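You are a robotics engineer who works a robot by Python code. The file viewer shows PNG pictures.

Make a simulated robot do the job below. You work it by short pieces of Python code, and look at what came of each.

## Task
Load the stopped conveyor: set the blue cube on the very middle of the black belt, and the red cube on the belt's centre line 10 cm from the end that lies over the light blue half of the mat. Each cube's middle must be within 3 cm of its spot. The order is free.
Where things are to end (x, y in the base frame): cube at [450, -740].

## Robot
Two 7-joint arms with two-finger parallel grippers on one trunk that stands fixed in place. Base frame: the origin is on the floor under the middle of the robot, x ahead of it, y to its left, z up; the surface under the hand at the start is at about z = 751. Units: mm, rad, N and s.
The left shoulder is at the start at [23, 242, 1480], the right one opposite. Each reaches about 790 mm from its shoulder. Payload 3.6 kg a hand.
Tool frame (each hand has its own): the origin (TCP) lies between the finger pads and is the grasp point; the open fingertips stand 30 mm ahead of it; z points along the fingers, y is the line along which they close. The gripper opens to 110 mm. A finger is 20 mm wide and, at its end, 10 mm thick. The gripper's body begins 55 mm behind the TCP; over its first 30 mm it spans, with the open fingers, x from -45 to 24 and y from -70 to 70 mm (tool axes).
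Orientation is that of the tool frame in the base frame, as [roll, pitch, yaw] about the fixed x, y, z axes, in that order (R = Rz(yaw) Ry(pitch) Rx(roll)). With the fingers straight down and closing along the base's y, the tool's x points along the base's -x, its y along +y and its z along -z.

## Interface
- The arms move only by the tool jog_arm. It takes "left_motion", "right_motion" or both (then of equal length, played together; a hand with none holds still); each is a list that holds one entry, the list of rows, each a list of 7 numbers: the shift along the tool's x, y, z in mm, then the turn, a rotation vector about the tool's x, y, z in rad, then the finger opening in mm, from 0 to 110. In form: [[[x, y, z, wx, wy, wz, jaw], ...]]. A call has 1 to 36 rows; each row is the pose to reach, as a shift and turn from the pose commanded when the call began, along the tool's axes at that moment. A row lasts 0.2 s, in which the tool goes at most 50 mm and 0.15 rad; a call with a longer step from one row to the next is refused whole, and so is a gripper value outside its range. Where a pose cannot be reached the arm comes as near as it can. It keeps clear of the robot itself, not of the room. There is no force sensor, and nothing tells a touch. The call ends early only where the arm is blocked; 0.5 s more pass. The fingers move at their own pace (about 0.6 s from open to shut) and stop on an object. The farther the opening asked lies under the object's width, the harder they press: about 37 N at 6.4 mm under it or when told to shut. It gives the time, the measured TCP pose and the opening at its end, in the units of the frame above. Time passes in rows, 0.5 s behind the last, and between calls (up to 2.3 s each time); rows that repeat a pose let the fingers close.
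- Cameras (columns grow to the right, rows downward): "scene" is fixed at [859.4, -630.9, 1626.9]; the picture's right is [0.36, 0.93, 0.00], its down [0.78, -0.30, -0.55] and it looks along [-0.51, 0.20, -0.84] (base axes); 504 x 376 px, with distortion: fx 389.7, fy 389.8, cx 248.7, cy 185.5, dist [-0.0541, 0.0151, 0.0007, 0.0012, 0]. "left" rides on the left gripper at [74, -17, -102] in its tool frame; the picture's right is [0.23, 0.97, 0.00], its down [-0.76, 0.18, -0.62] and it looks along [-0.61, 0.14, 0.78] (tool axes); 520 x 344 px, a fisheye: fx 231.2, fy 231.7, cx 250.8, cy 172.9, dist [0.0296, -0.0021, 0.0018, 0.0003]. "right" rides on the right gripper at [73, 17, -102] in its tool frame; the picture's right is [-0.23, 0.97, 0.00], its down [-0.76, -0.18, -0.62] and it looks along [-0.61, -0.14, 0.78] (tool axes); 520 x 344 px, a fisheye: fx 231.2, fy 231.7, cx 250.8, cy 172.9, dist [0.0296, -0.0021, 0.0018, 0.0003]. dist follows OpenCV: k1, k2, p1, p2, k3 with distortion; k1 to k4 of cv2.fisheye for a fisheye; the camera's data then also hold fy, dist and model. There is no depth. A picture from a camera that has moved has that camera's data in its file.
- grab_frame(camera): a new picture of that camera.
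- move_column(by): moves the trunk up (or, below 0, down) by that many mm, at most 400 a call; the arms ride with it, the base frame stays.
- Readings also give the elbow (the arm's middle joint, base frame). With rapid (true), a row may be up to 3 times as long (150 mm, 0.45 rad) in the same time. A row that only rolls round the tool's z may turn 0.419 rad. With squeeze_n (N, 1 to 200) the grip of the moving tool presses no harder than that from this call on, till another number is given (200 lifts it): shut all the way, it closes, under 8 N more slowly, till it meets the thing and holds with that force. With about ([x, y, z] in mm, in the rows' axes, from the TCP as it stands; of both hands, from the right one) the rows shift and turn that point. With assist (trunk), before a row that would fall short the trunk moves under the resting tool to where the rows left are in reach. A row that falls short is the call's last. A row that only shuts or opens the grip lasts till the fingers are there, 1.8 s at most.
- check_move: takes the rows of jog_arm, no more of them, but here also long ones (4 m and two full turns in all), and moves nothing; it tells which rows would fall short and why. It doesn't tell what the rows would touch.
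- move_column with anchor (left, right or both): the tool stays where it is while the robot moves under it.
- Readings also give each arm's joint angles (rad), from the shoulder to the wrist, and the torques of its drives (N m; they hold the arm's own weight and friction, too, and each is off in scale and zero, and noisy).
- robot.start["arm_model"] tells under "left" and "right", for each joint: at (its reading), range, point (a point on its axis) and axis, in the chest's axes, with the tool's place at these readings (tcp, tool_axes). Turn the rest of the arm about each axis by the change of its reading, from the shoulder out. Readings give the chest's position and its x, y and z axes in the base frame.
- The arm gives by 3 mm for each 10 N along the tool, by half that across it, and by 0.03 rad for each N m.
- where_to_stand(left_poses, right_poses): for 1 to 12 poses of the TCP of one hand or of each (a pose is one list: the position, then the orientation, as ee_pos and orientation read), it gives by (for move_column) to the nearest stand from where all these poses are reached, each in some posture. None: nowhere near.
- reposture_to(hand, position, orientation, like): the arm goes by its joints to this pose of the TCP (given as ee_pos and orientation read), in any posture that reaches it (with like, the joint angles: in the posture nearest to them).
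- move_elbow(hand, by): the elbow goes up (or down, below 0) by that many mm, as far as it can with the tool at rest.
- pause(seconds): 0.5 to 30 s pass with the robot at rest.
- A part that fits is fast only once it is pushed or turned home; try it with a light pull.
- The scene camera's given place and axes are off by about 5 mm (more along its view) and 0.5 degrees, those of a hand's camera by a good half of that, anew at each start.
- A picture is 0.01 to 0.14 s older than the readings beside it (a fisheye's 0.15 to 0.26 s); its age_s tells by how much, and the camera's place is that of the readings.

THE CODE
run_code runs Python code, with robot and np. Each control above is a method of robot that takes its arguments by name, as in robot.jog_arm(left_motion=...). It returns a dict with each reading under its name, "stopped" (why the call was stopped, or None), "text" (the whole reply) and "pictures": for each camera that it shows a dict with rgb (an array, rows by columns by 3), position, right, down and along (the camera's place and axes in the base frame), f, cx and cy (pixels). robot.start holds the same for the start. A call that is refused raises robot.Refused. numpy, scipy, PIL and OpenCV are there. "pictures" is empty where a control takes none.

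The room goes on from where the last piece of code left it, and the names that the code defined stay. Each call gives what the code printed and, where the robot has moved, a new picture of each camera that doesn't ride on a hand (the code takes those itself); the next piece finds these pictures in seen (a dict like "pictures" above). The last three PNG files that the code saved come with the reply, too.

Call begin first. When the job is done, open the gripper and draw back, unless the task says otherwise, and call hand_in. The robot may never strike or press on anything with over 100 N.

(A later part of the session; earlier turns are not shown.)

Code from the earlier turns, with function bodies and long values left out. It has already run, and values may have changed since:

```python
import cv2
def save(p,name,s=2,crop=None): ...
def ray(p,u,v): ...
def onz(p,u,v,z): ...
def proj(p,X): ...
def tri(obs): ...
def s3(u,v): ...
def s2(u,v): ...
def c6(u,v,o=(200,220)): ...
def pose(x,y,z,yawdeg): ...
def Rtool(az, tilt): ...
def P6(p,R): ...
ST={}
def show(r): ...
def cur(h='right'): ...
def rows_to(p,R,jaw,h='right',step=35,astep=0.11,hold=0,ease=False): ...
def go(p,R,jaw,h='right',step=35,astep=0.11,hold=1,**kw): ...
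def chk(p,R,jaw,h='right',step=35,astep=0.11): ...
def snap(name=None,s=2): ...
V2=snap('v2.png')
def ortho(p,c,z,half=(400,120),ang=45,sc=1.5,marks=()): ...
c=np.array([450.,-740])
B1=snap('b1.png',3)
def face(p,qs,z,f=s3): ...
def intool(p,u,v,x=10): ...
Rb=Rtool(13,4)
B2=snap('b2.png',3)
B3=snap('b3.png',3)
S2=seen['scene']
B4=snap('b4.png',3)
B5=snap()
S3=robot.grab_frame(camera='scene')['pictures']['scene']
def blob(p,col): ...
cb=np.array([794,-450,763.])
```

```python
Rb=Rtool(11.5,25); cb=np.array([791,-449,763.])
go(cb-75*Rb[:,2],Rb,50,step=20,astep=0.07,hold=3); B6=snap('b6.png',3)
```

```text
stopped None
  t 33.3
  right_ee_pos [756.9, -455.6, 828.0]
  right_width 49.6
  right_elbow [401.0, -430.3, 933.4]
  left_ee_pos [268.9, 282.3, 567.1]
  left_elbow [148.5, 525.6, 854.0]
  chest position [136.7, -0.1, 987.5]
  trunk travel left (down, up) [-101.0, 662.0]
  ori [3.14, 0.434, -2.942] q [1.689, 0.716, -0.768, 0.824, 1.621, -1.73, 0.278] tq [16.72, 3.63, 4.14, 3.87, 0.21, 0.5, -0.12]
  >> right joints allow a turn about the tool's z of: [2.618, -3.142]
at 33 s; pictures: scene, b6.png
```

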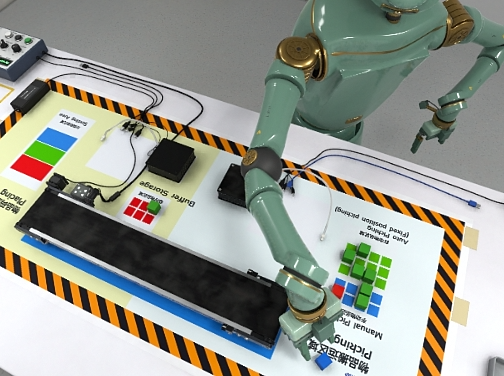

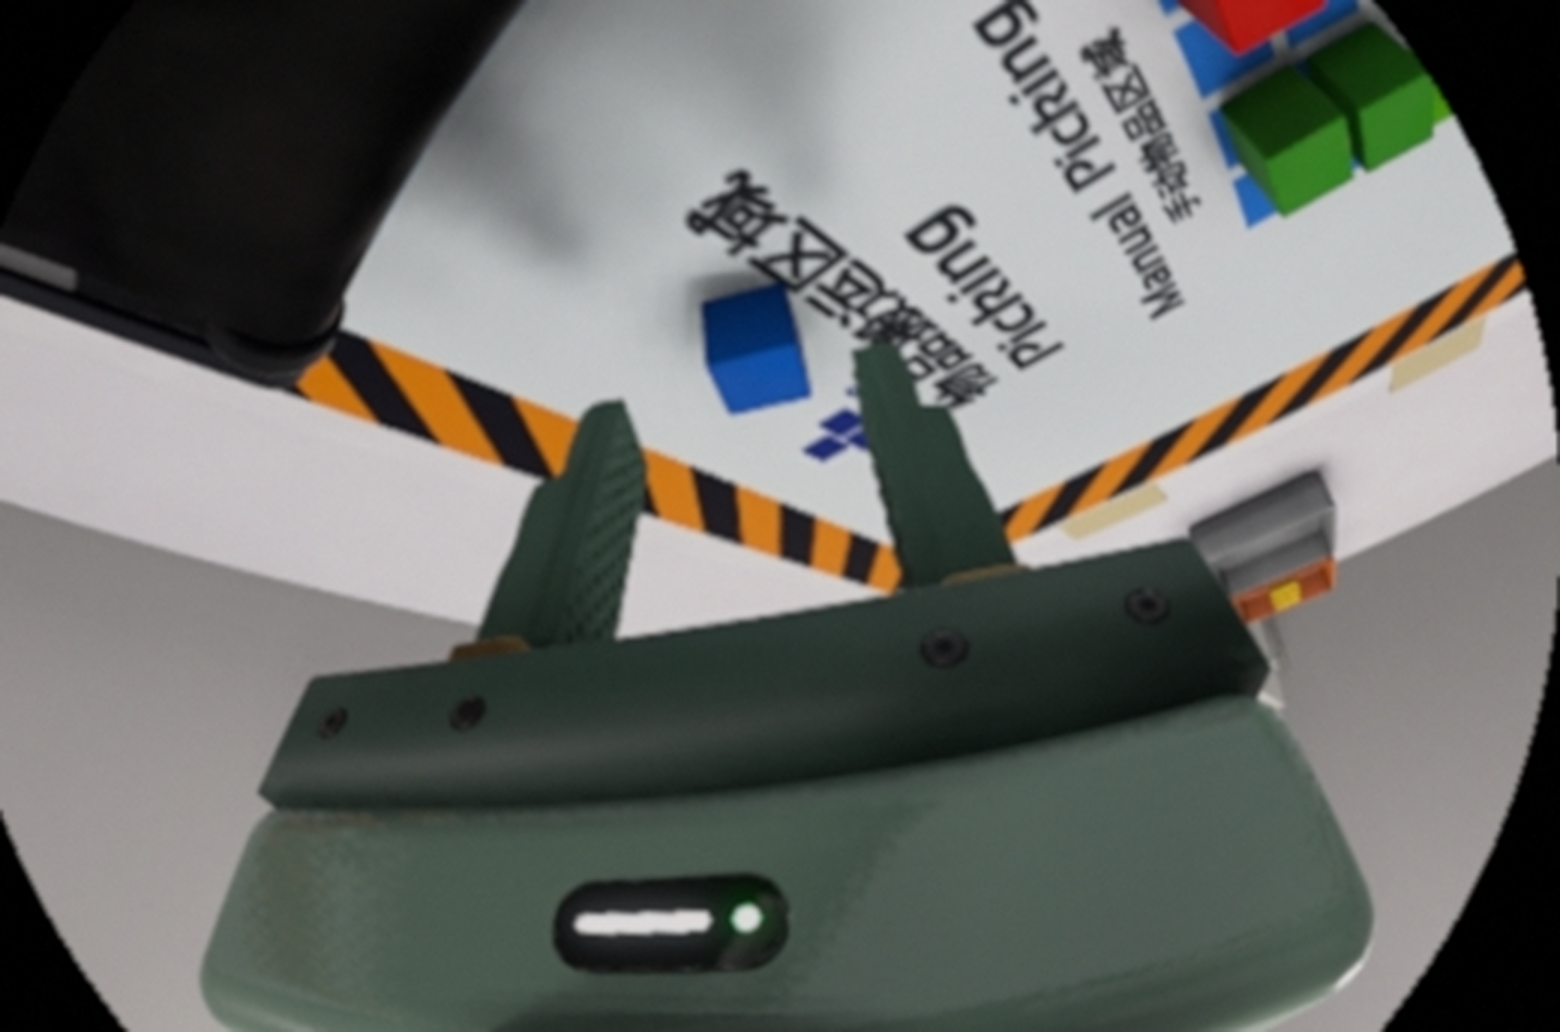

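```python
c1=face(B6,[(709,361),(799,341),(810,395),(731,414)],774)
face(B6,[(702,302),(784,284)],751)
cb=np.array([c1[0]+1,c1[1]+1.5,763.]); print(cb)
go(cb-45*Rb[:,2],Rb,50,step=12,hold=3); B7=snap('b7.png',3)
```

```text
[[ 783.4 -462.3  774. ]
 [ 778.4 -439.4  774. ]
 [ 801.4 -435.2  774. ]
 [ 807.3 -457.5  774. ]] centre [ 792.6 -448.6  774. ]
   23.4 102.2
   23.4 10.3
   23.1 -75.1
   24.4 -168.7
[[ 784.9 -462.9  751. ]
 [ 780.4 -440.2  751. ]] centre [ 782.6 -451.6  751. ]
   23.1 101.2
   23.1 -78.8
[ 793.6 -447.1  763. ]
stopped None
  t 34.5
  right_ee_pos [776.6, -449.6, 804.1]
  right_width 49.6
  right_elbow [420.3, -408.3, 937.4]
  left_ee_pos [268.9, 282.2, 567.1]
  left_elbow [148.5, 525.6, 854.0]
  chest position [136.8, -0.1, 987.4]
  trunk travel left (down, up) [-101.0, 662.0]
  ori [3.14, 0.434, -2.942] q [1.721, 0.62, -0.777, 0.632, 1.548, -1.627, 0.152] tq [17.48, 3.37, 3.38, 4.16, 0.25, 0.47, -0.09]
  >> right joints allow a turn about the tool's z of: [2.793, -3.142]
at 35 s; pictures: scene, b7.png
```

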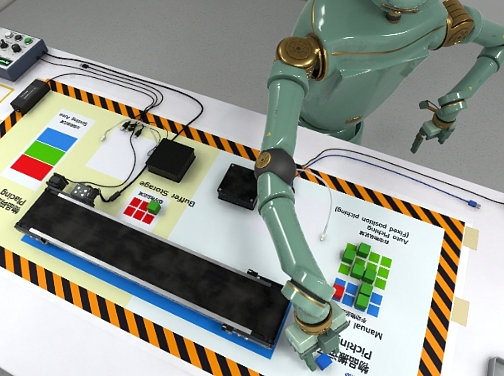

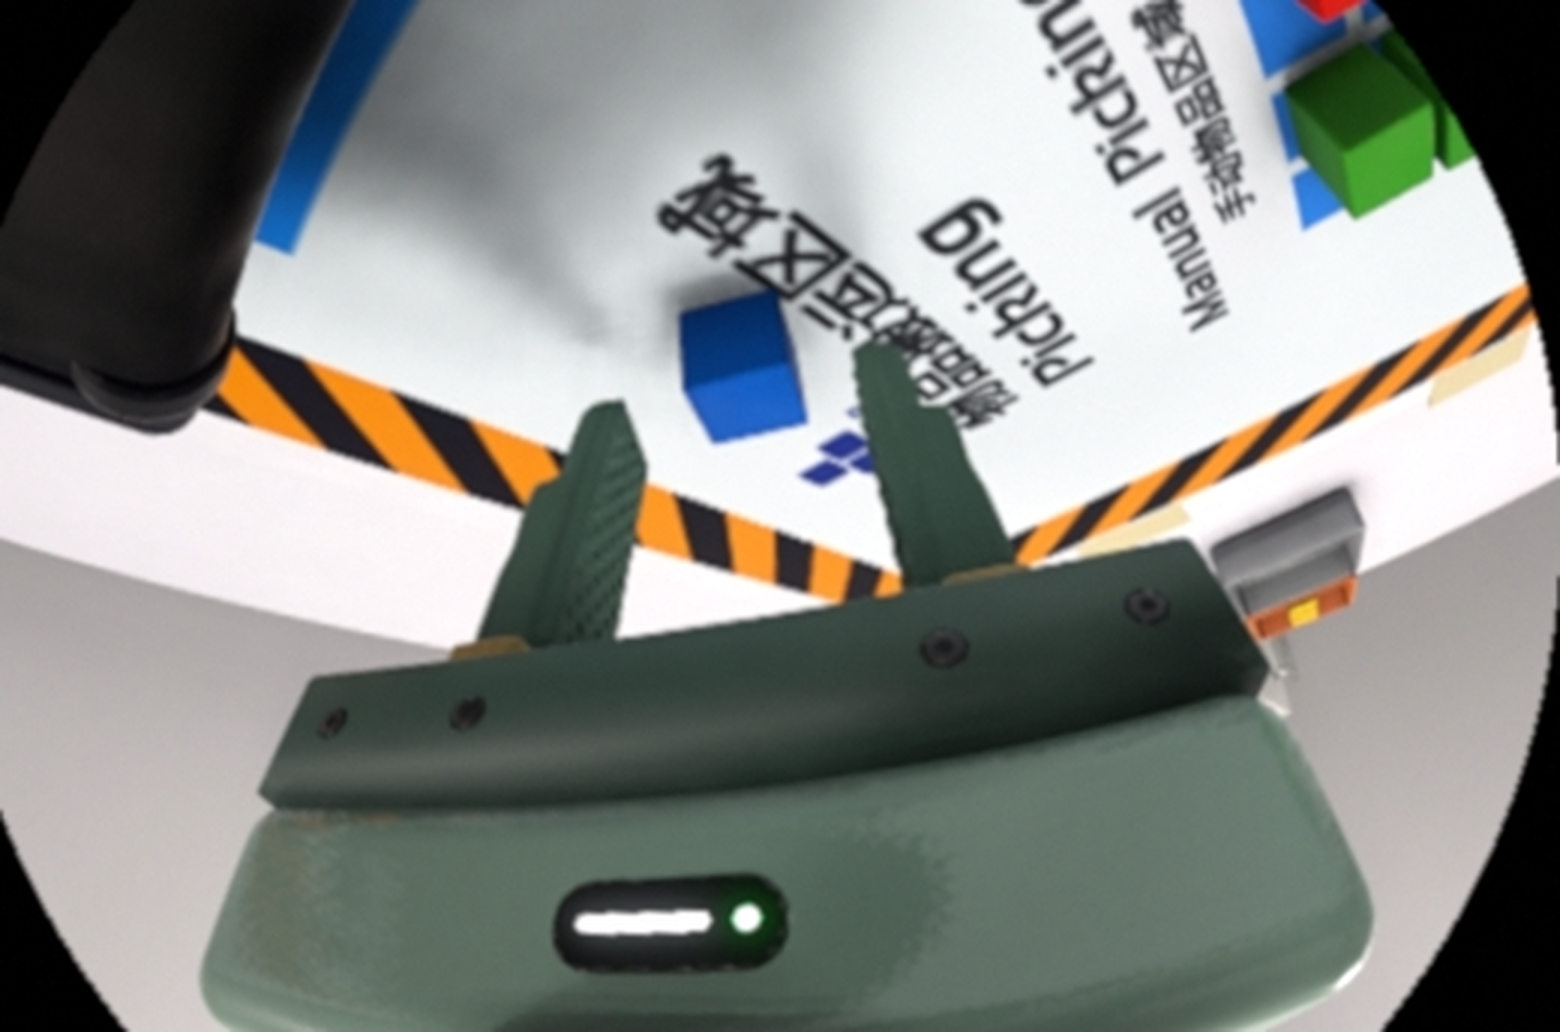

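```python
face(B7,[(686,387),(794,363),(807,421),(715,444)],774)
face(B7,[(680,313),(774,291)],751)
go(cb-24*Rb[:,2]+[1,0,0],Rb,50,step=8,hold=3); B8=snap('b8.png',3)
```

```text
[[ 781.5 -462.5  774. ]
 [ 776.5 -439.5  774. ]
 [ 798.1 -435.5  774. ]
 [ 804.5 -457.5  774. ]] centre [ 790.2 -448.7  774. ]
   23.5 102.3
   21.9 10.4
   22.9 -73.7
   23.5 -167.9
[[ 782.4 -463.   751. ]
 [ 777.7 -441.   751. ]] centre [ 780. -452.  751.]
   22.5 102.1
   22.5 -77.9
stopped None
  t 35.9
  right_ee_pos [785.1, -452.2, 788.1]
  right_width 49.6
  right_elbow [427.3, -394.3, 936.1]
  left_ee_pos [268.9, 282.2, 567.1]
  left_elbow [148.5, 525.6, 854.0]
  chest position [136.7, -0.2, 987.4]
  trunk travel left (down, up) [-101.0, 662.0]
  ori [-3.139, 0.439, -2.941] q [1.728, 0.574, -0.778, 0.524, 1.51, -1.545, 0.063] tq [17.8, 3.25, 2.92, 4.09, 0.3, 0.5, -0.13]
  >> right joints allow a turn about the tool's z of: [2.967, -2.967]
at 36 s; pictures: scene, b8.png
```

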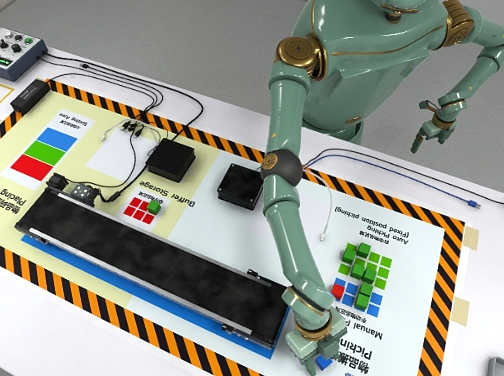

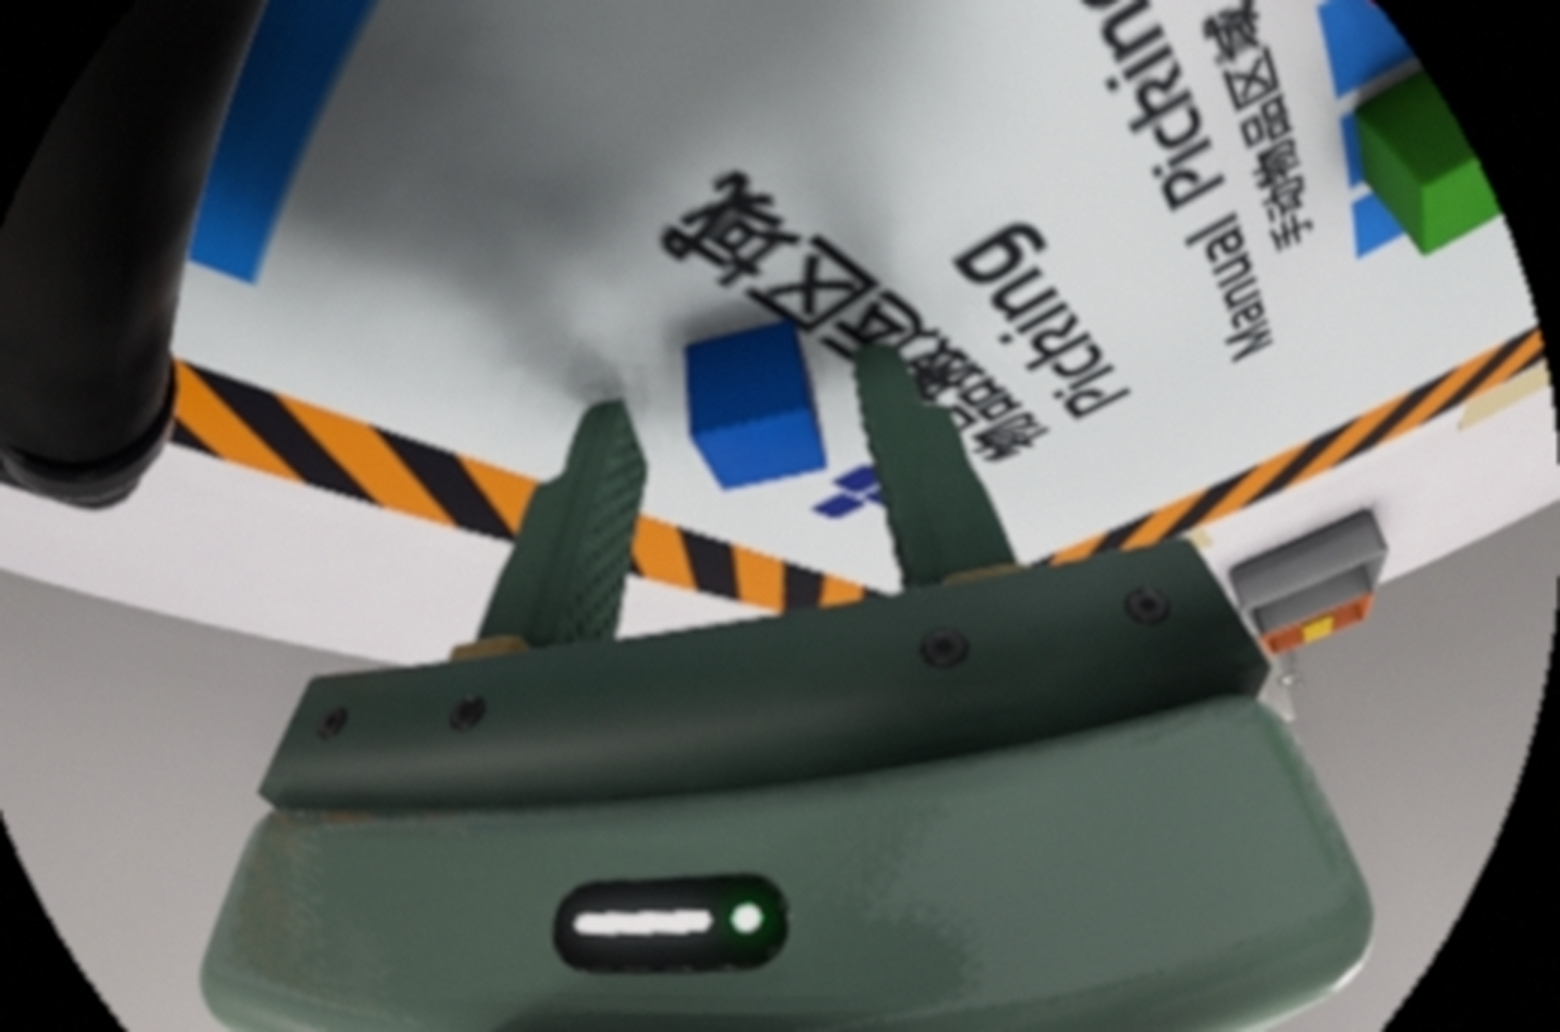

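```python
face(B8,[(693,434),(814,406),(827,467),(725,490)],774)
face(B8,[(685,346),(791,321)],751)
def jog(rows,**kw):
    r=robot.jog_arm(right_motion=[[[float(a) for a in x] for x in rows]],**kw); show(r)
    for ln in r['text'].split('\n'):
        if not ln.startswith(('left_','right_','t:','trunk travel','chest','right joints allow')): print('  >>',ln)
    return r
p0,Rc=cur(); d=list(Rc.T@np.array([-0.5,0.8,-2.]))
jog([d+[0,0,0,50]]*2+[d+[0,0,0,0]]*4,squeeze_n=25)
zb_pick=ST['right_ee_pos'][2]
B9=snap('b9.png',3)
```

```text
[[ 782.8 -461.9  774. ]
 [ 776.9 -439.   774. ]
 [ 799.4 -434.7  774. ]
 [ 805.6 -456.7  774. ]] centre [ 791.2 -448.1  774. ]
   23.6 104.7
   22.9 10.9
   22.9 -74.2
   23.4 -167.2
[[ 783.6 -462.6  751. ]
 [ 778.4 -440.4  751. ]] centre [ 781.  -451.5  751. ]
   22.8 103.3
   22.8 -76.7
stopped None
  t 38.1
  right_ee_pos [785.4, -448.8, 785.6]
  right_width 24.1
  right_elbow [427.0, -393.4, 937.9]
  left_ee_pos [268.9, 282.2, 567.1]
  left_elbow [148.5, 525.6, 854.0]
  chest position [136.8, -0.1, 987.4]
  trunk travel left (down, up) [-101.0, 662.0]
  ori [-3.139, 0.436, -2.942] q [1.724, 0.571, -0.778, 0.525, 1.508, -1.546, 0.068] tq [18.52, 2.7, 2.7, 3.82, 0.29, 0.49, -0.16]
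at 38 s; pictures: scene, b9.png
```

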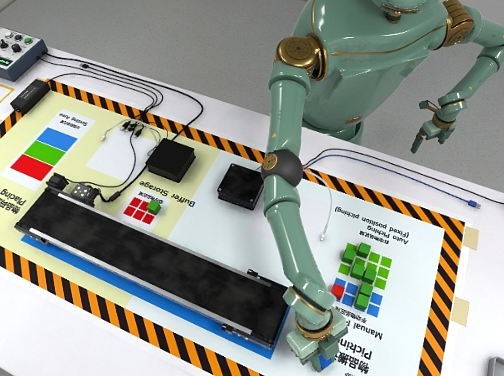

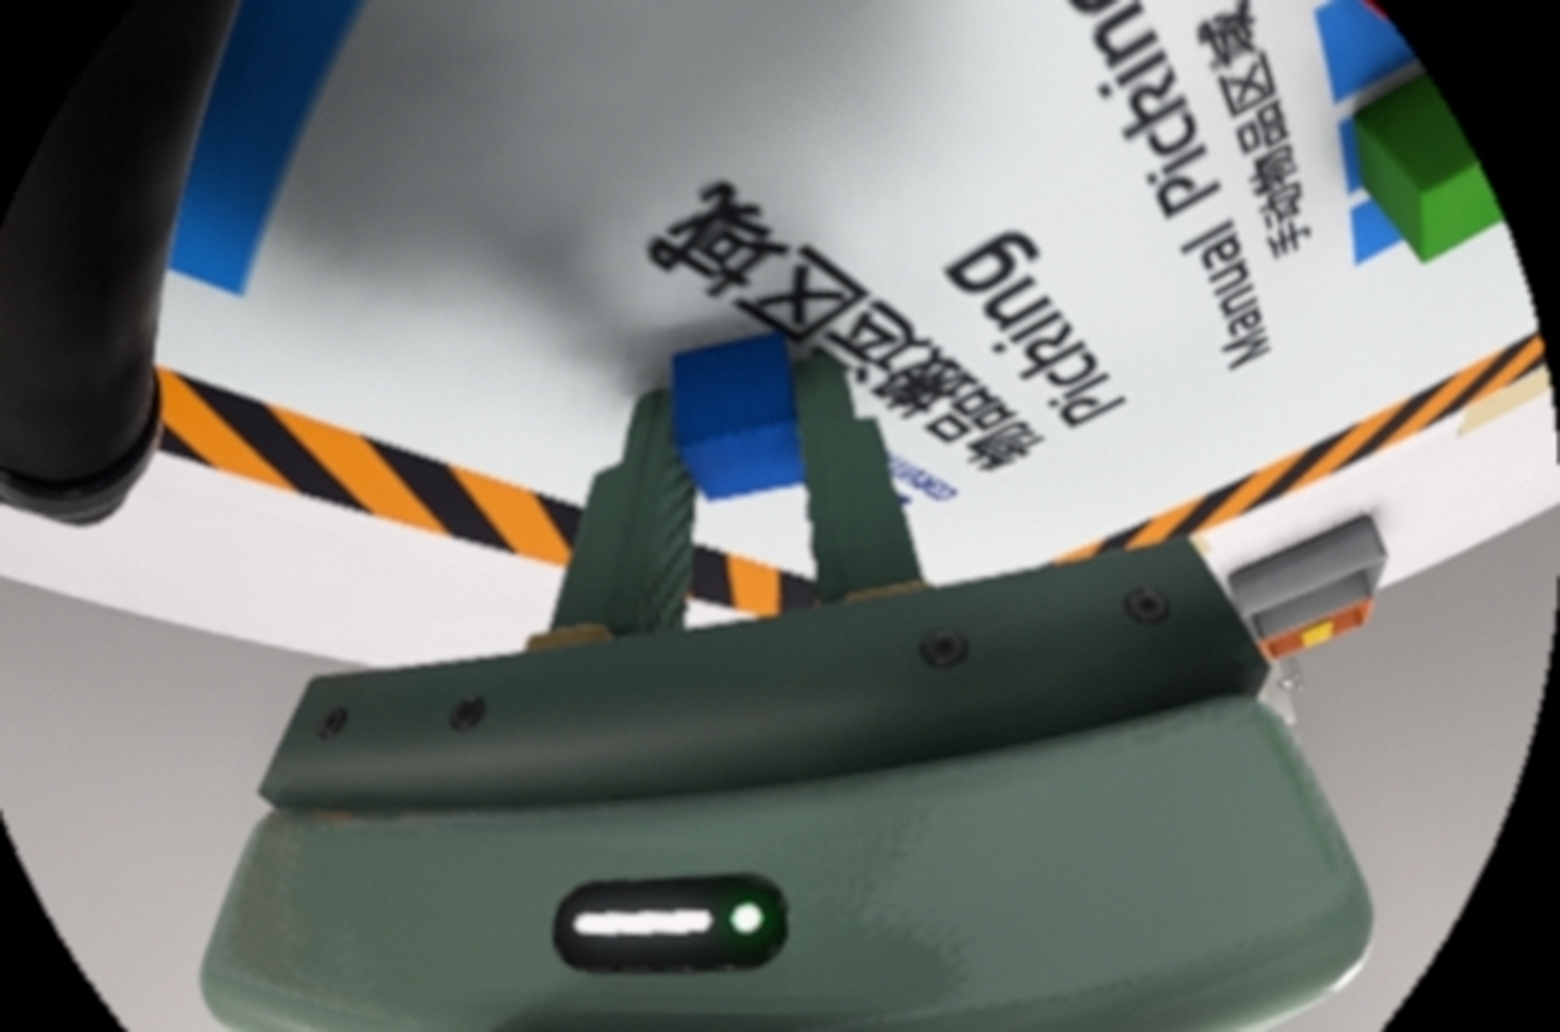

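```python
p0,Rc=cur(); off_b=Rc.T@(np.array([792.5,-447.5,763])-p0); print('cube in tool',off_b)
go(p0+[-8,-2,40],Rb,0,step=12,hold=0)
go([745,-460,900],Rb,0,step=25,hold=2); B10=snap('b10.png',3)
Rm=Rtool(-45,25)
tm=np.array([450.5,-741,802+12])-Rm@off_b; print(tm)
chk(tm+[0,0,65],Rm,0)
```

```text
cube in tool [ 3.  -0.1 23.5]
stopped None
  t 39.5
  right_ee_pos [775.3, -450.8, 824.6]
  right_width 24.1
  right_elbow [414.9, -411.6, 946.1]
  left_ee_pos [268.9, 282.2, 567.1]
  left_elbow [148.5, 525.6, 854.0]
  chest position [136.8, -0.1, 987.4]
  trunk travel left (down, up) [-101.0, 662.0]
  ori [-3.139, 0.436, -2.942] q [1.744, 0.625, -0.757, 0.656, 1.552, -1.681, 0.187] tq [18.24, 2.28, 3.46, 3.75, 0.17, 0.58, -0.18]
  >> right joints allow a turn about the tool's z of: [2.793, -3.142]
stopped None
  t 40.8
  right_ee_pos [746.5, -461.5, 899.0]
  right_width 24.1
  right_elbow [399.9, -435.1, 966.6]
  left_ee_pos [270.0, 281.9, 569.3]
  left_elbow [147.2, 526.4, 852.4]
  chest position [136.4, -0.7, 988.4]
  trunk travel left (down, up) [-101.0, 662.0]
  ori [3.139, 0.441, -2.936] q [1.81, 0.737, -0.756, 0.85, 1.71, -1.918, 0.37] tq [17.45, 1.9, 4.12, 3.54, 0.18, 0.45, -0.14]
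  >> right joints allow a turn about the tool's z of: [2.618, -3.316]
[ 445.4 -735.8  836.6]
every row is in reach
at 41 s; pictures: scene, b10.png
```

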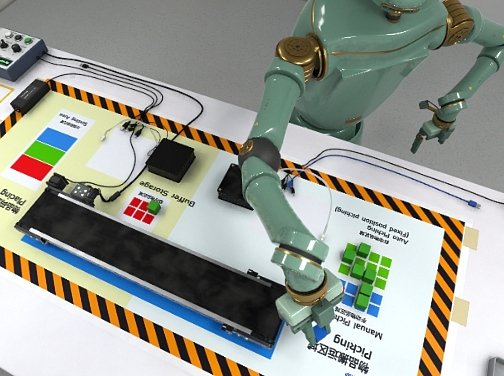

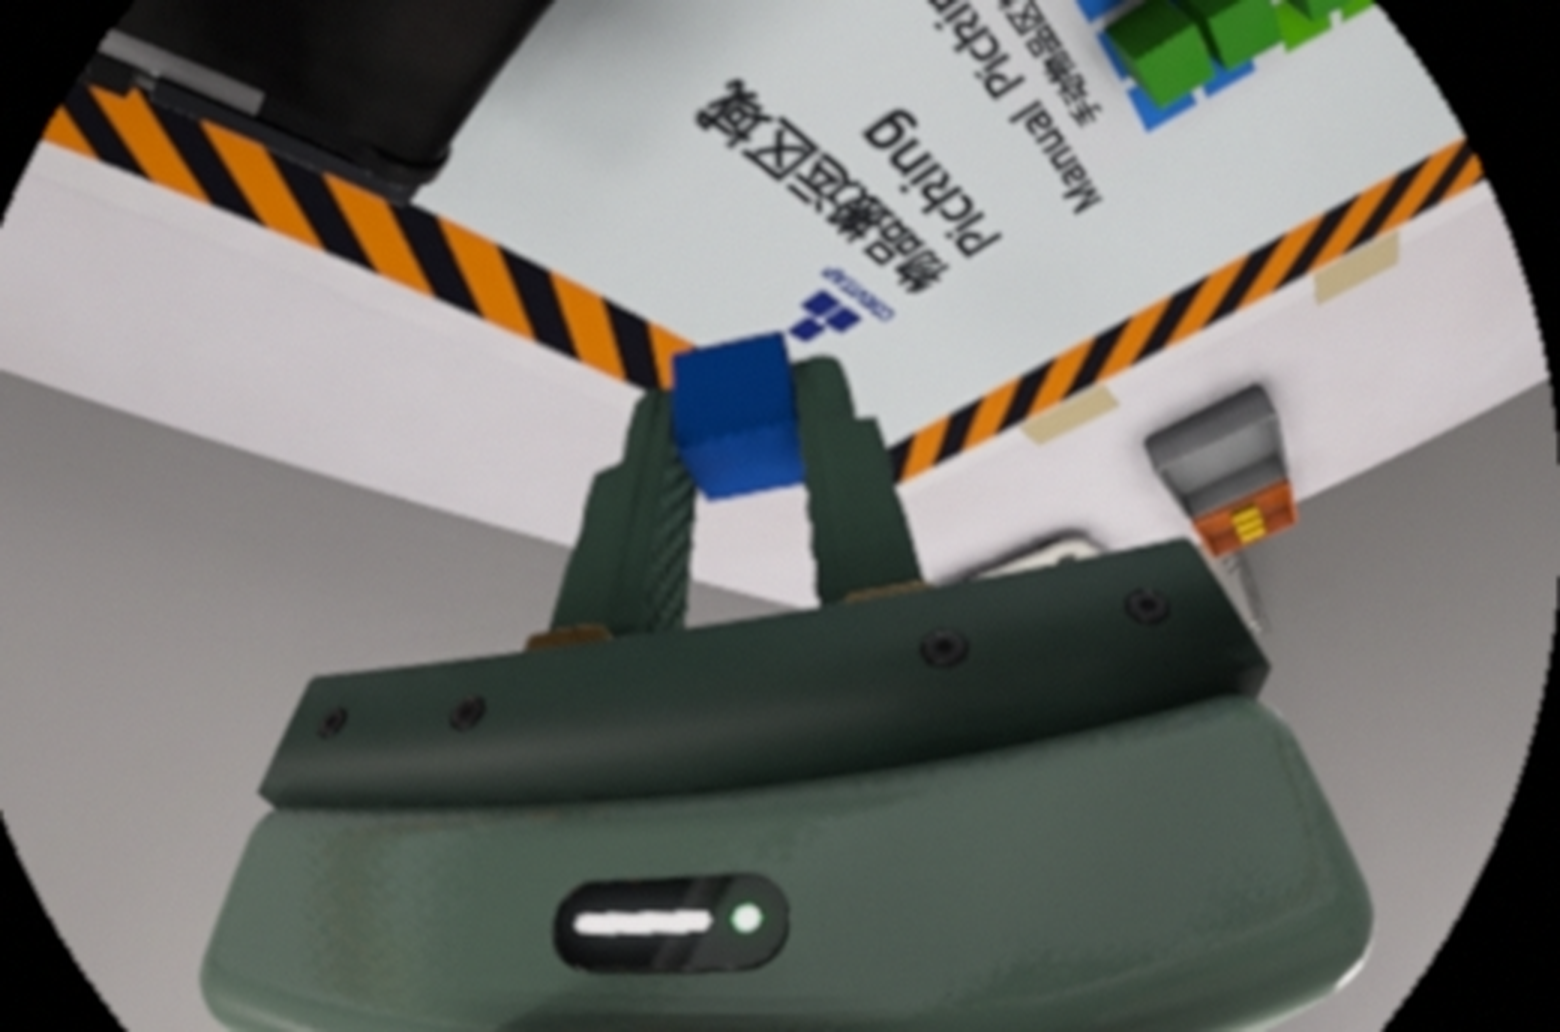

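```python
go([610,-600,900],Rtool(-17,25),0,step=30,astep=0.09,hold=1); C0=snap('c0.png',2)
go(tm+[0,0,45],Rm,0,step=30,astep=0.09,hold=3); C1=snap('c1.png',3)
```

```text
stopped None
  t 42.6
  right_ee_pos [610.2, -600.8, 904.1]
  right_width 24.1
  right_elbow [273.8, -530.1, 960.9]
  left_ee_pos [269.9, 282.1, 569.4]
  left_elbow [148.8, 529.7, 851.7]
  chest position [136.2, -0.7, 988.4]
  trunk travel left (down, up) [-101.0, 662.0]
  ori [3.14, 0.436, 2.843] q [1.585, 1.243, -0.71, 1.288, 1.829, -1.939, 0.838] tq [11.21, 6.14, 6.04, 2.1, 0.0, 0.35, -0.13]
  >> right joints allow a turn about the tool's z of: [2.094, -3.84]
stopped None
  t 45.4
  right_ee_pos [443.3, -732.4, 877.4]
  right_width 24.1
  right_elbow [130.0, -550.3, 1021.3]
  left_ee_pos [269.9, 282.0, 569.6]
  left_elbow [148.8, 529.7, 851.7]
  chest position [135.5, -0.1, 990.4]
  trunk travel left (down, up) [-101.0, 662.0]
  ori [-3.138, 0.438, 2.357] q [1.377, 1.787, -0.932, 1.401, 1.918, -1.506, 0.904] tq [4.49, 9.56, 7.26, -0.55, -0.06, 0.33, -0.12]
  >> right joints allow a turn about the tool's z of: [2.094, -3.84]
at 45 s; pictures: scene, c0.png, c1.png
```

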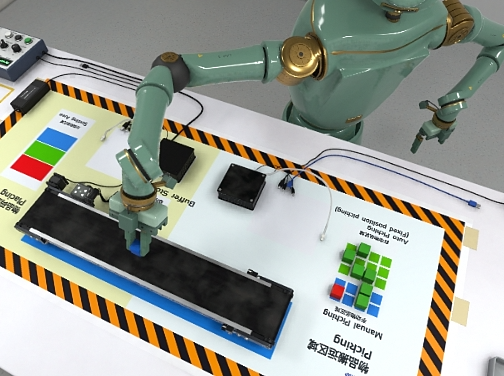

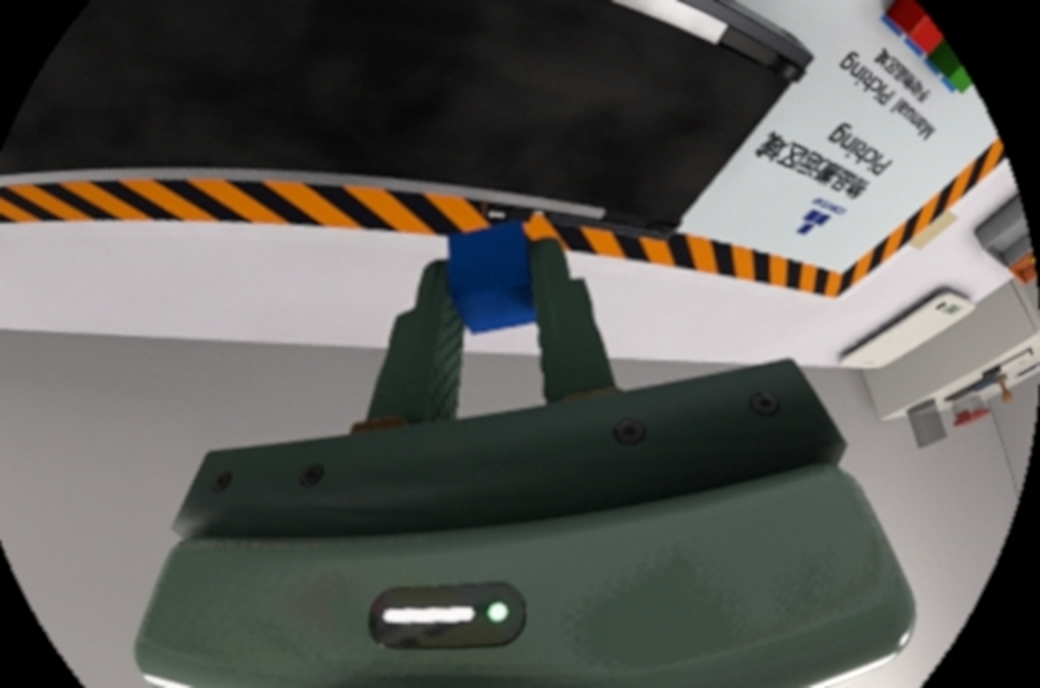

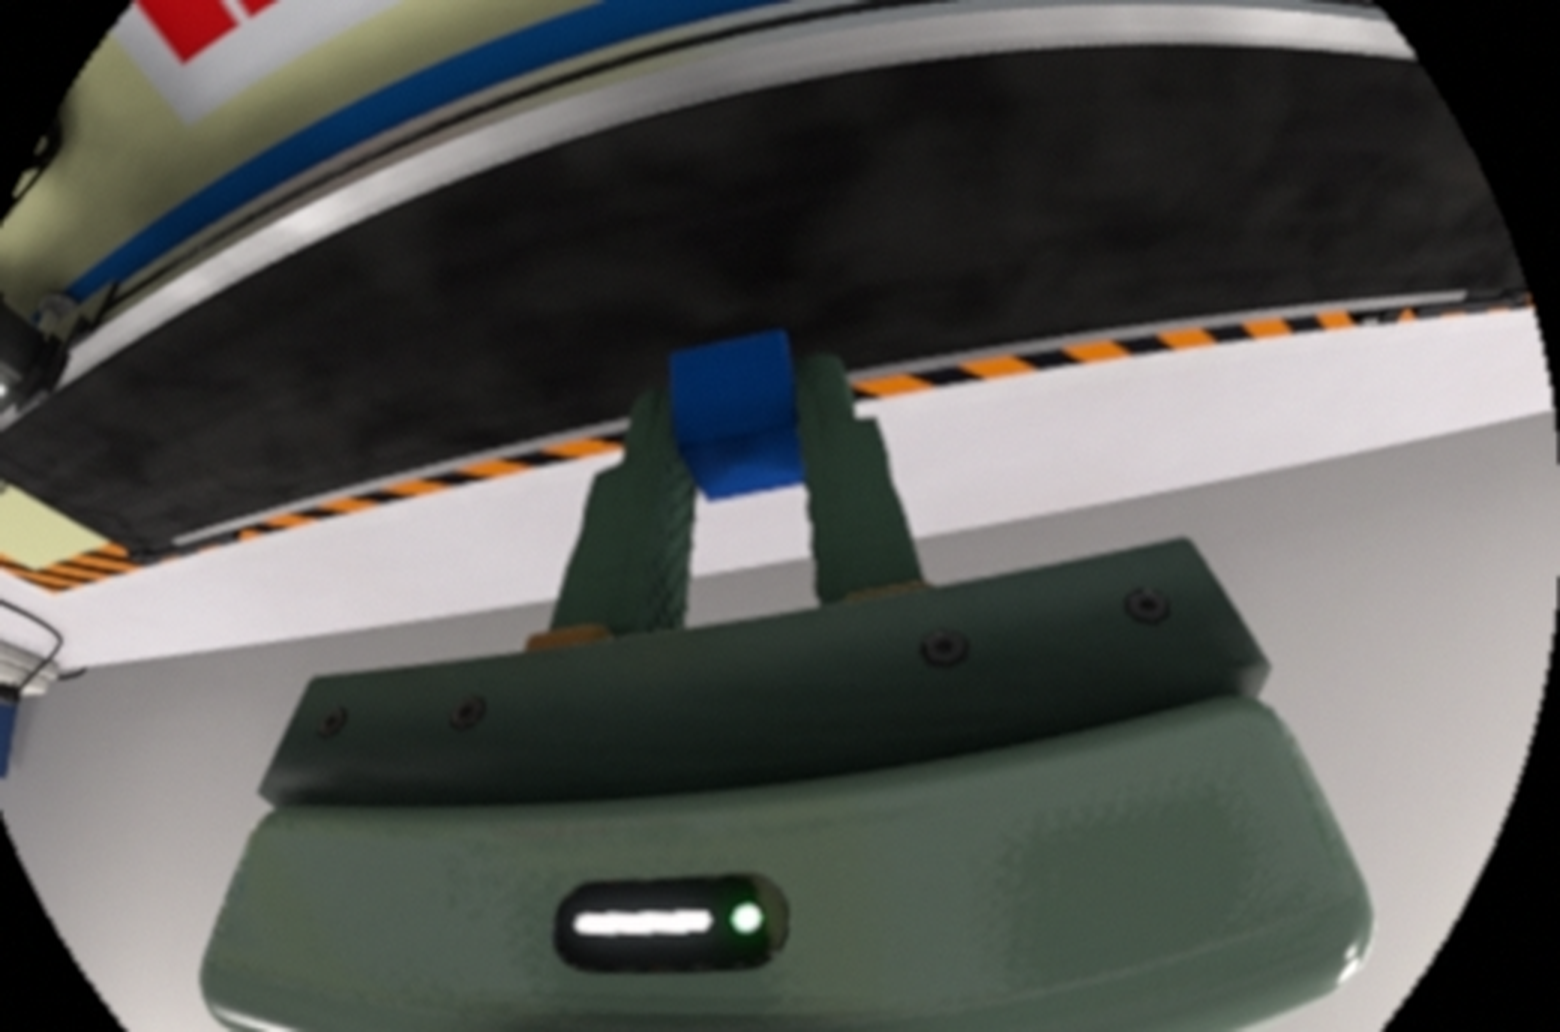

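```python
go(tm+[0,0,9],Rm,0,step=10,hold=3); C2=snap('c2.png',3)
# belt height from the width of the belt and rails in views at different heights
for z in (796,802,808):
    out=[]
    for p in (V2,C1,C2):
        im=ortho(p,c,z,half=(130,80),sc=4).astype(float).mean(2)
        prof=im[:,-160:].mean(1); g=np.gradient(prof)
        i=np.argmin(g[:240]); j=400+np.argmax(g[400:560])
        out.append((i/4-80,j/4-80))
    print(z,out)
```

```text
stopped None
  t 46.9
  right_ee_pos [447.0, -738.5, 847.1]
  right_width 24.1
  right_elbow [132.4, -551.3, 1018.0]
  left_ee_pos [269.8, 282.0, 569.6]
  left_elbow [148.8, 529.7, 851.7]
  chest position [135.5, -0.1, 990.4]
  trunk travel left (down, up) [-101.0, 662.0]
  ori [3.135, 0.432, 2.351] q [1.354, 1.773, -1.004, 1.377, 1.899, -1.389, 0.857] tq [4.93, 10.86, 6.98, -0.78, 0.0, 0.36, -0.18]
  >> right joints allow a turn about the tool's z of: [2.094, -3.84]
796 [(np.float64(-45.5), np.float64(56.0)), (np.float64(-44.0), np.float64(59.75)), (np.float64(-41.5), np.float64(31.5))]
802 [(np.float64(-47.75), np.float64(51.25)), (np.float64(-47.25), np.float64(54.75)), (np.float64(-45.25), np.float64(58.75))]
808 [(np.float64(-50.0), np.float64(46.25)), (np.float64(-50.25), np.float64(47.0)), (np.float64(-49.0), np.float64(49.0))]
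at 47 s; pictures: scene, c2.png
```

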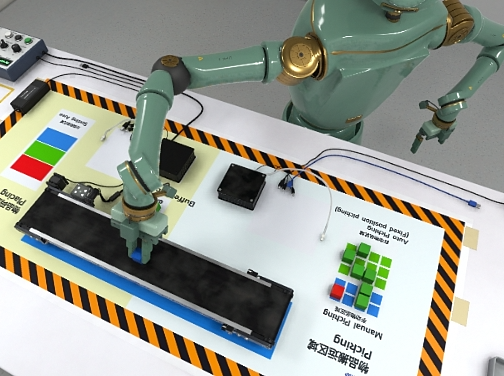

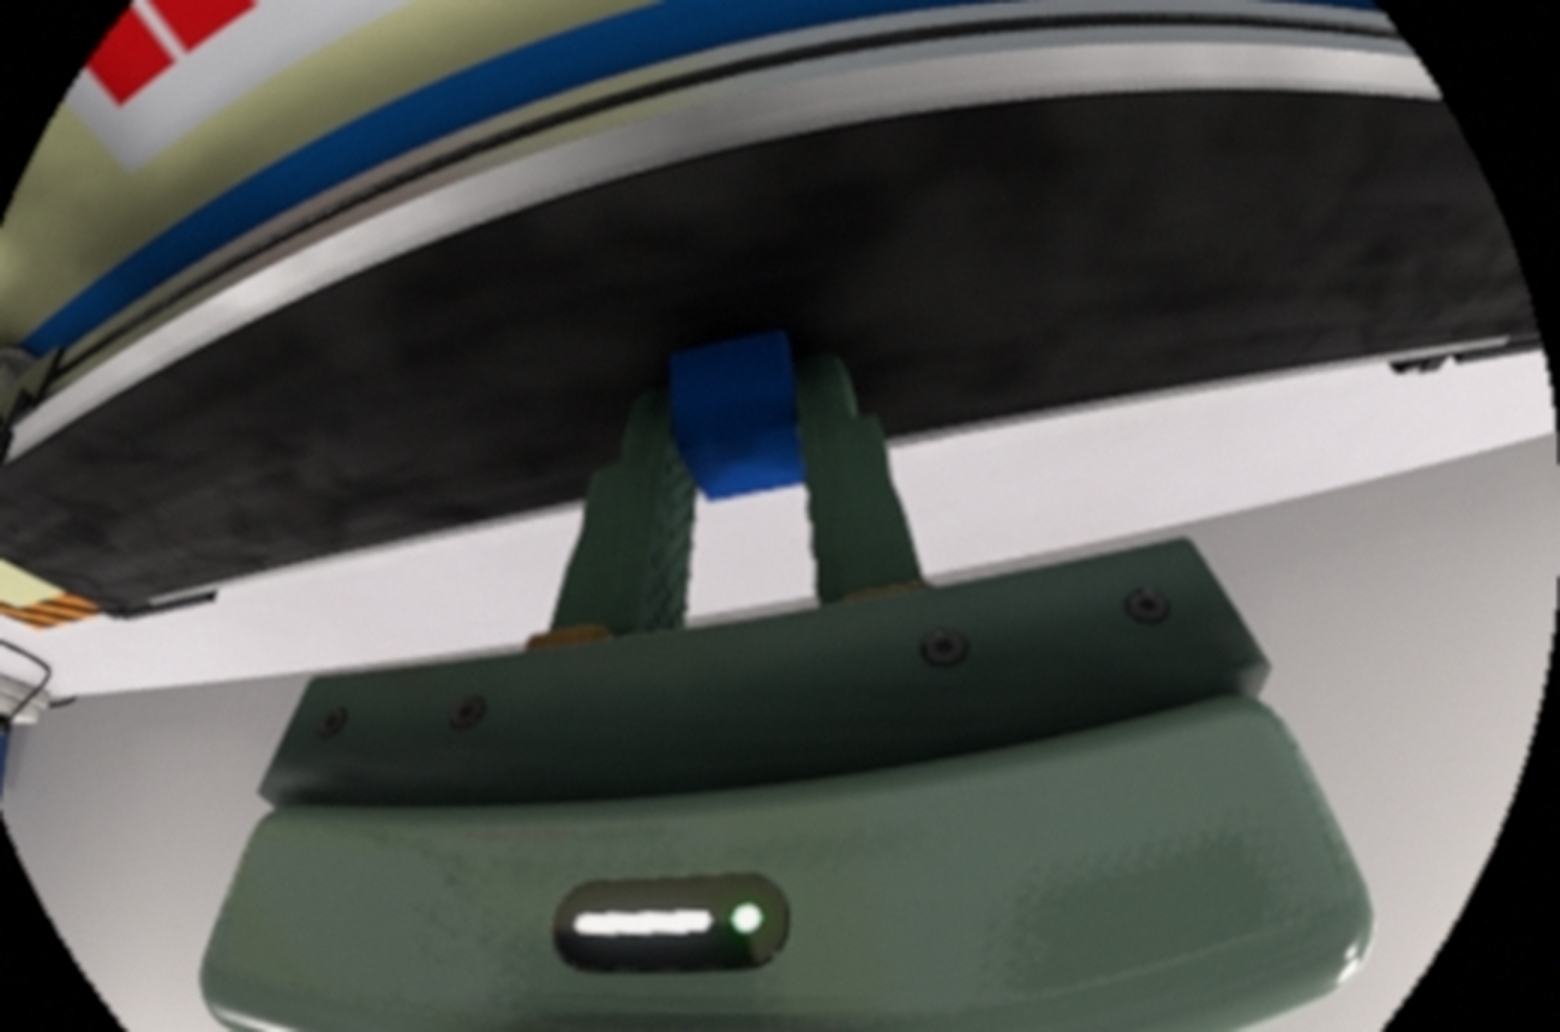

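```python
def nudge(dw,jaw,n=2):
    p0,Rc=cur(); d=[float(a) for a in Rc.T@np.array(dw,float)]
    r=robot.jog_arm(right_motion=[[d+[0,0,0,jaw]]*n]); ST.update({k:v for k,v in r.items() if k!='pictures'})
    print(r['stopped'],r['right_ee_pos'],r['right_width'],'q',list(r['right_joint angles']),'tq',list(r['right_joint torques']))
    return r
for i in range(3):
    nudge([0,0,-1.5],0); p=snap(); print('   ',[b for b in blob(p,'b') if 200<b[1][0]<290 and b[1][1]>100])
save(p,'c3.png',3)
```

```text
None [446.0, -737.7, 846.0] 24.1 q [1.353, 1.777, -1.009, 1.381, 1.897, -1.381, 0.855] tq [4.76, 10.75, 6.73, -0.63, -0.03, 0.41, -0.17]
    [(1514, [245.9, 141.6])]
None [446.4, -737.9, 845.9] 24.1 q [1.353, 1.773, -1.007, 1.379, 1.894, -1.381, 0.857] tq [4.1, 9.63, 5.72, -0.31, 0.14, 0.37, -0.17]
    [(1250, [245.9, 143.9])]
None [446.4, -737.8, 845.8] 24.1 q [1.351, 1.775, -1.011, 1.381, 1.89, -1.372, 0.855] tq [2.87, 8.73, 4.91, -0.13, 0.33, 0.07, -0.08]
    [(1607, [245.9, 141.1])]
at 49 s; pictures: scene, c3.png
```

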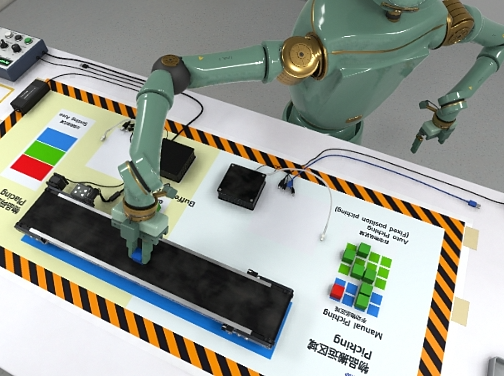

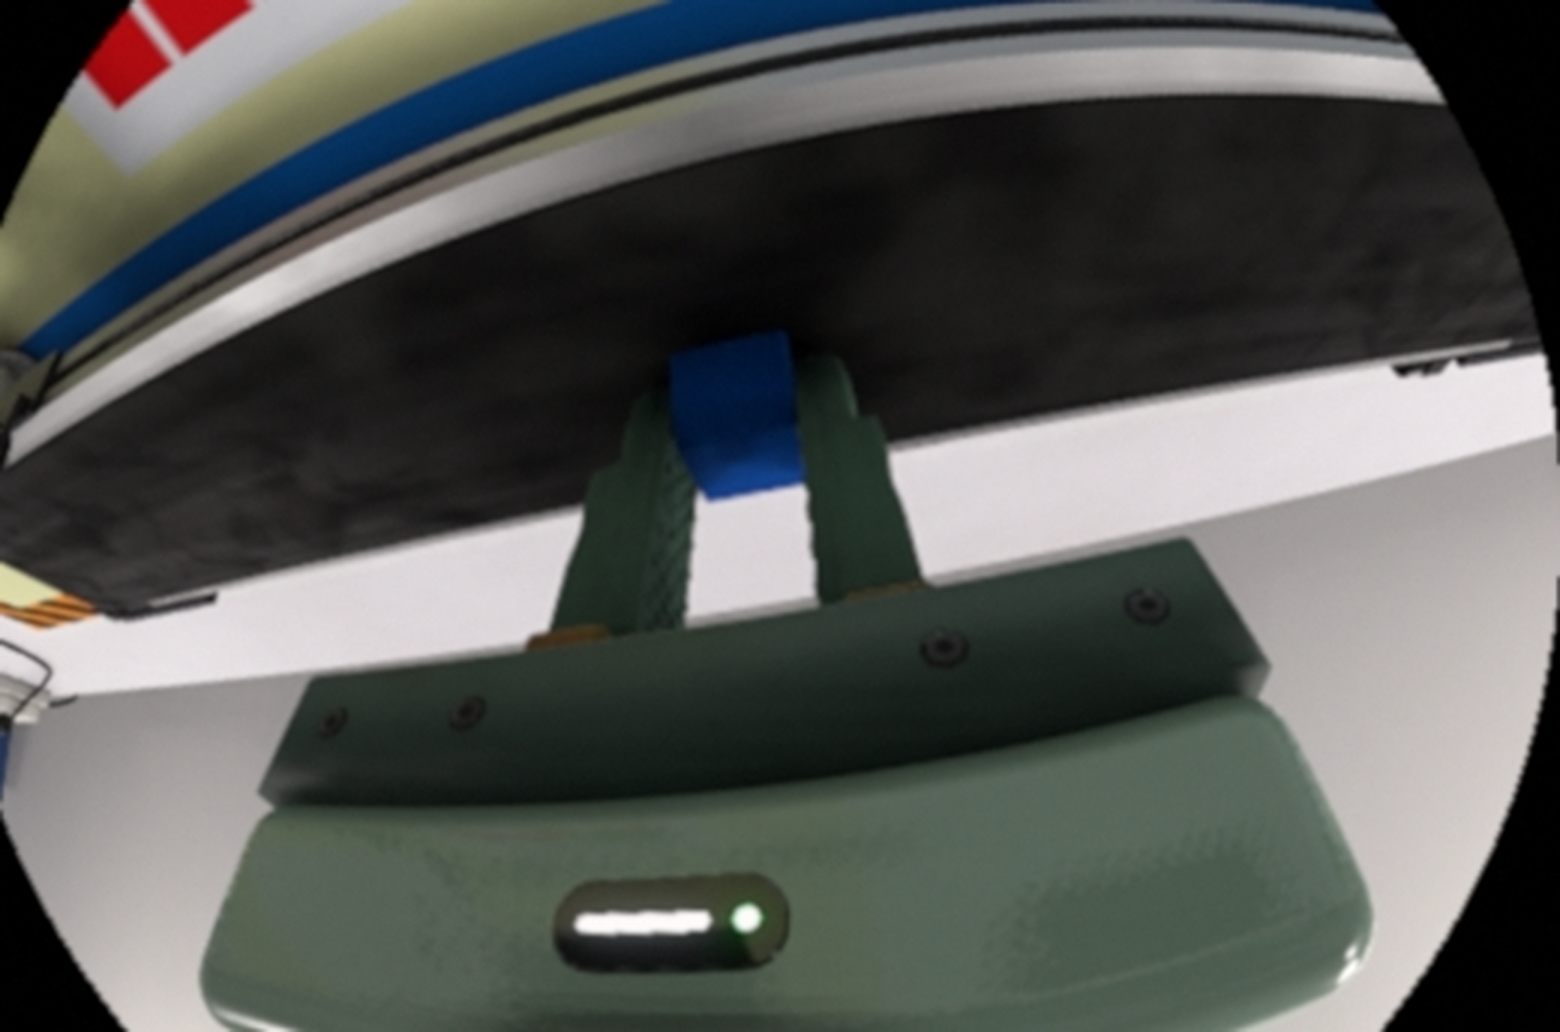

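```python
nudge([0,0,2.2],0)
nudge([0,0,0],50,n=4)
p0,Rc=cur()
go(p0-35*Rc[:,2]+[0,0,15],Rm,50,step=12,hold=2); C4=snap('c4.png',3)
```

```text
None [446.5, -737.9, 845.9] 24.1 q [1.351, 1.773, -1.007, 1.379, 1.894, -1.379, 0.857] tq [4.31, 9.11, 5.71, -0.92, 0.12, 0.44, -0.17]
None [447.4, -737.6, 844.8] 49.9 q [1.351, 1.773, -1.011, 1.381, 1.892, -1.374, 0.857] tq [5.09, 10.62, 6.96, -0.55, 0.0, 0.38, -0.16]
stopped None
  t 51.8
  right_ee_pos [435.9, -726.8, 889.5]
  right_width 49.9
  right_elbow [118.2, -548.3, 1024.1]
  left_ee_pos [269.9, 281.9, 569.6]
  left_elbow [147.4, 529.4, 849.4]
  chest position [134.4, -0.4, 989.3]
  trunk travel left (down, up) [-101.0, 662.0]
  ori [3.137, 0.437, 2.352] q [1.354, 1.82, -0.894, 1.429, 1.955, -1.529, 0.918] tq [4.12, 9.91, 6.91, -1.0, -0.01, 0.32, -0.19]
  >> right joints allow a turn about the tool's z of: [2.094, -3.84]
at 52 s; pictures: scene, c4.png
```

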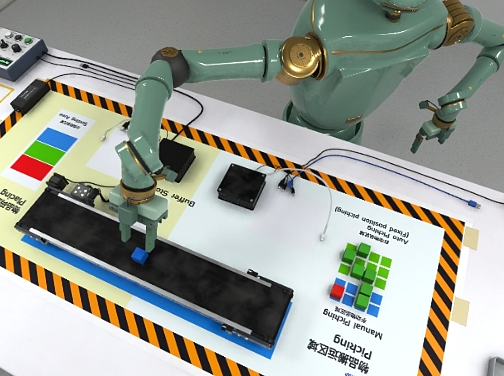

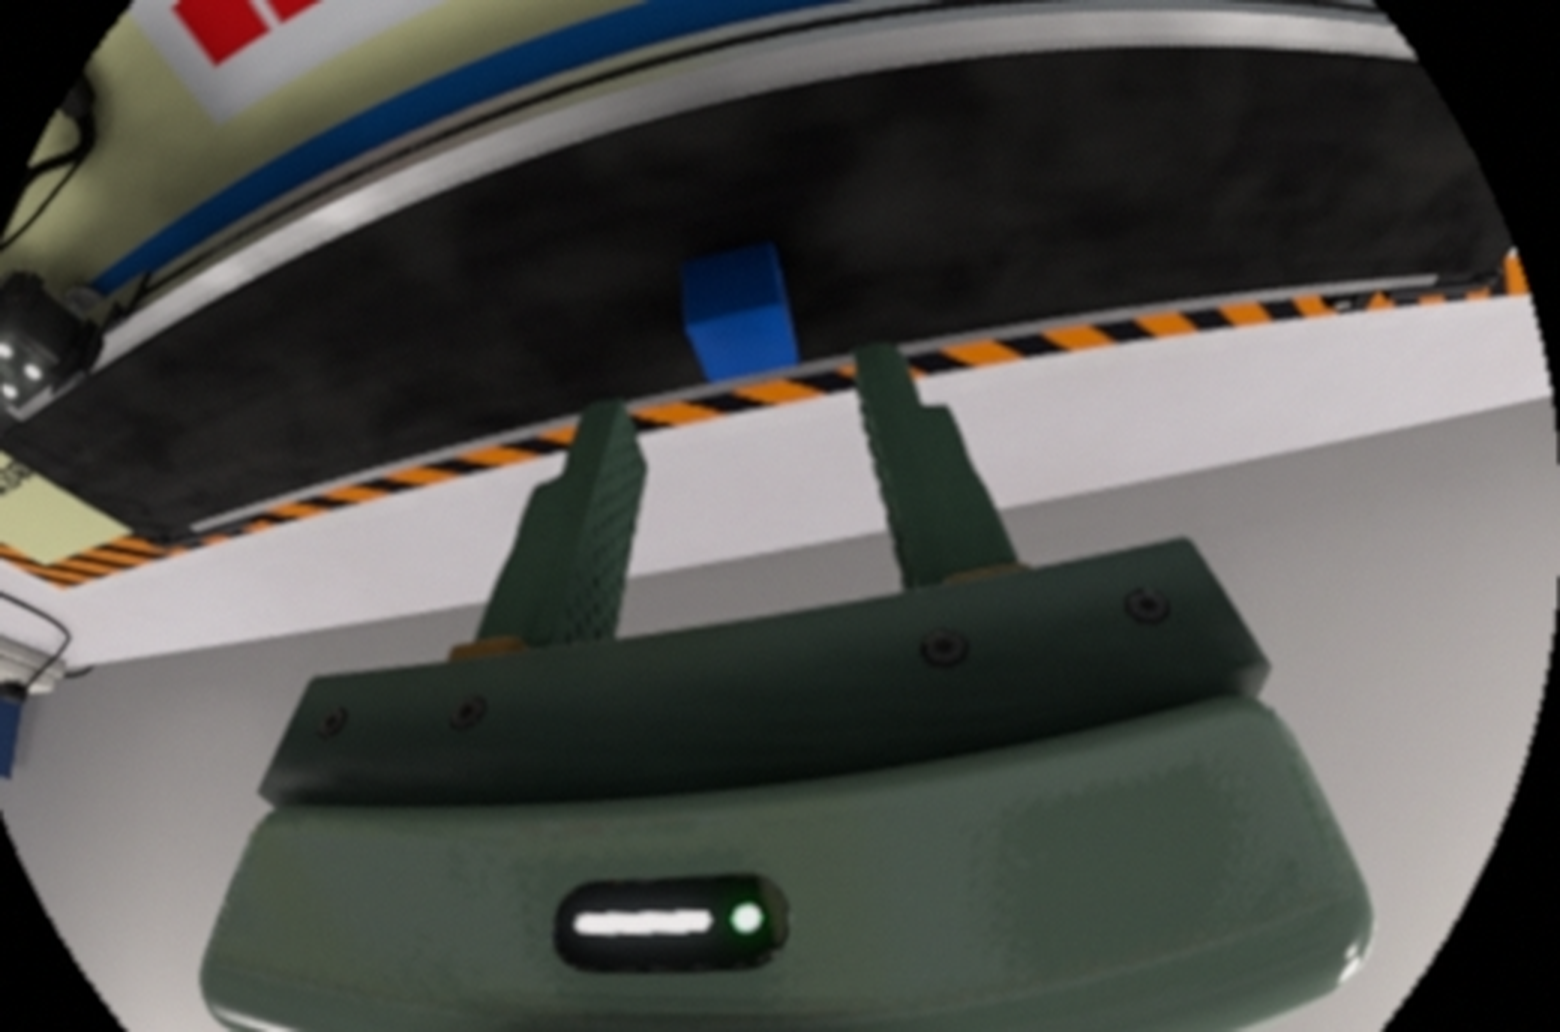

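```python
face(C4,[(686,325),(784,303),(799,361),(709,382)],835)
go([450,-715,925],Rtool(-45,20),50,hold=0)
Rr=Rtool(-43,5)
chk([668,-352,900],Rr,44)
```

```text
[[ 434.4 -744.   835. ]
 [ 451.5 -726.9  835. ]
 [ 467.5 -742.8  835. ]
 [ 450.6 -760.8  835. ]] centre [ 451.  -743.6  835. ]
   24.1 44.9
   22.6 -44.8
   24.7 -133.3
   23.4 133.8
stopped None
  t 52.7
  right_ee_pos [450.1, -715.0, 927.7]
  right_width 49.9
  right_elbow [158.3, -553.2, 1009.2]
  left_ee_pos [269.8, 281.9, 569.7]
  left_elbow [147.4, 529.4, 849.4]
  chest position [134.2, -0.3, 989.3]
  trunk travel left (down, up) [-101.0, 662.0]
  ori [-3.137, 0.35, 2.367] q [1.323, 1.67, -0.604, 1.321, 2.025, -1.948, 1.056] tq [5.78, 10.71, 6.11, 0.67, -0.06, 0.36, -0.15]
  >> right joints allow a turn about the tool's z of: [1.92, -4.014]
every row is in reach
at 53 s; pictures: scene
```

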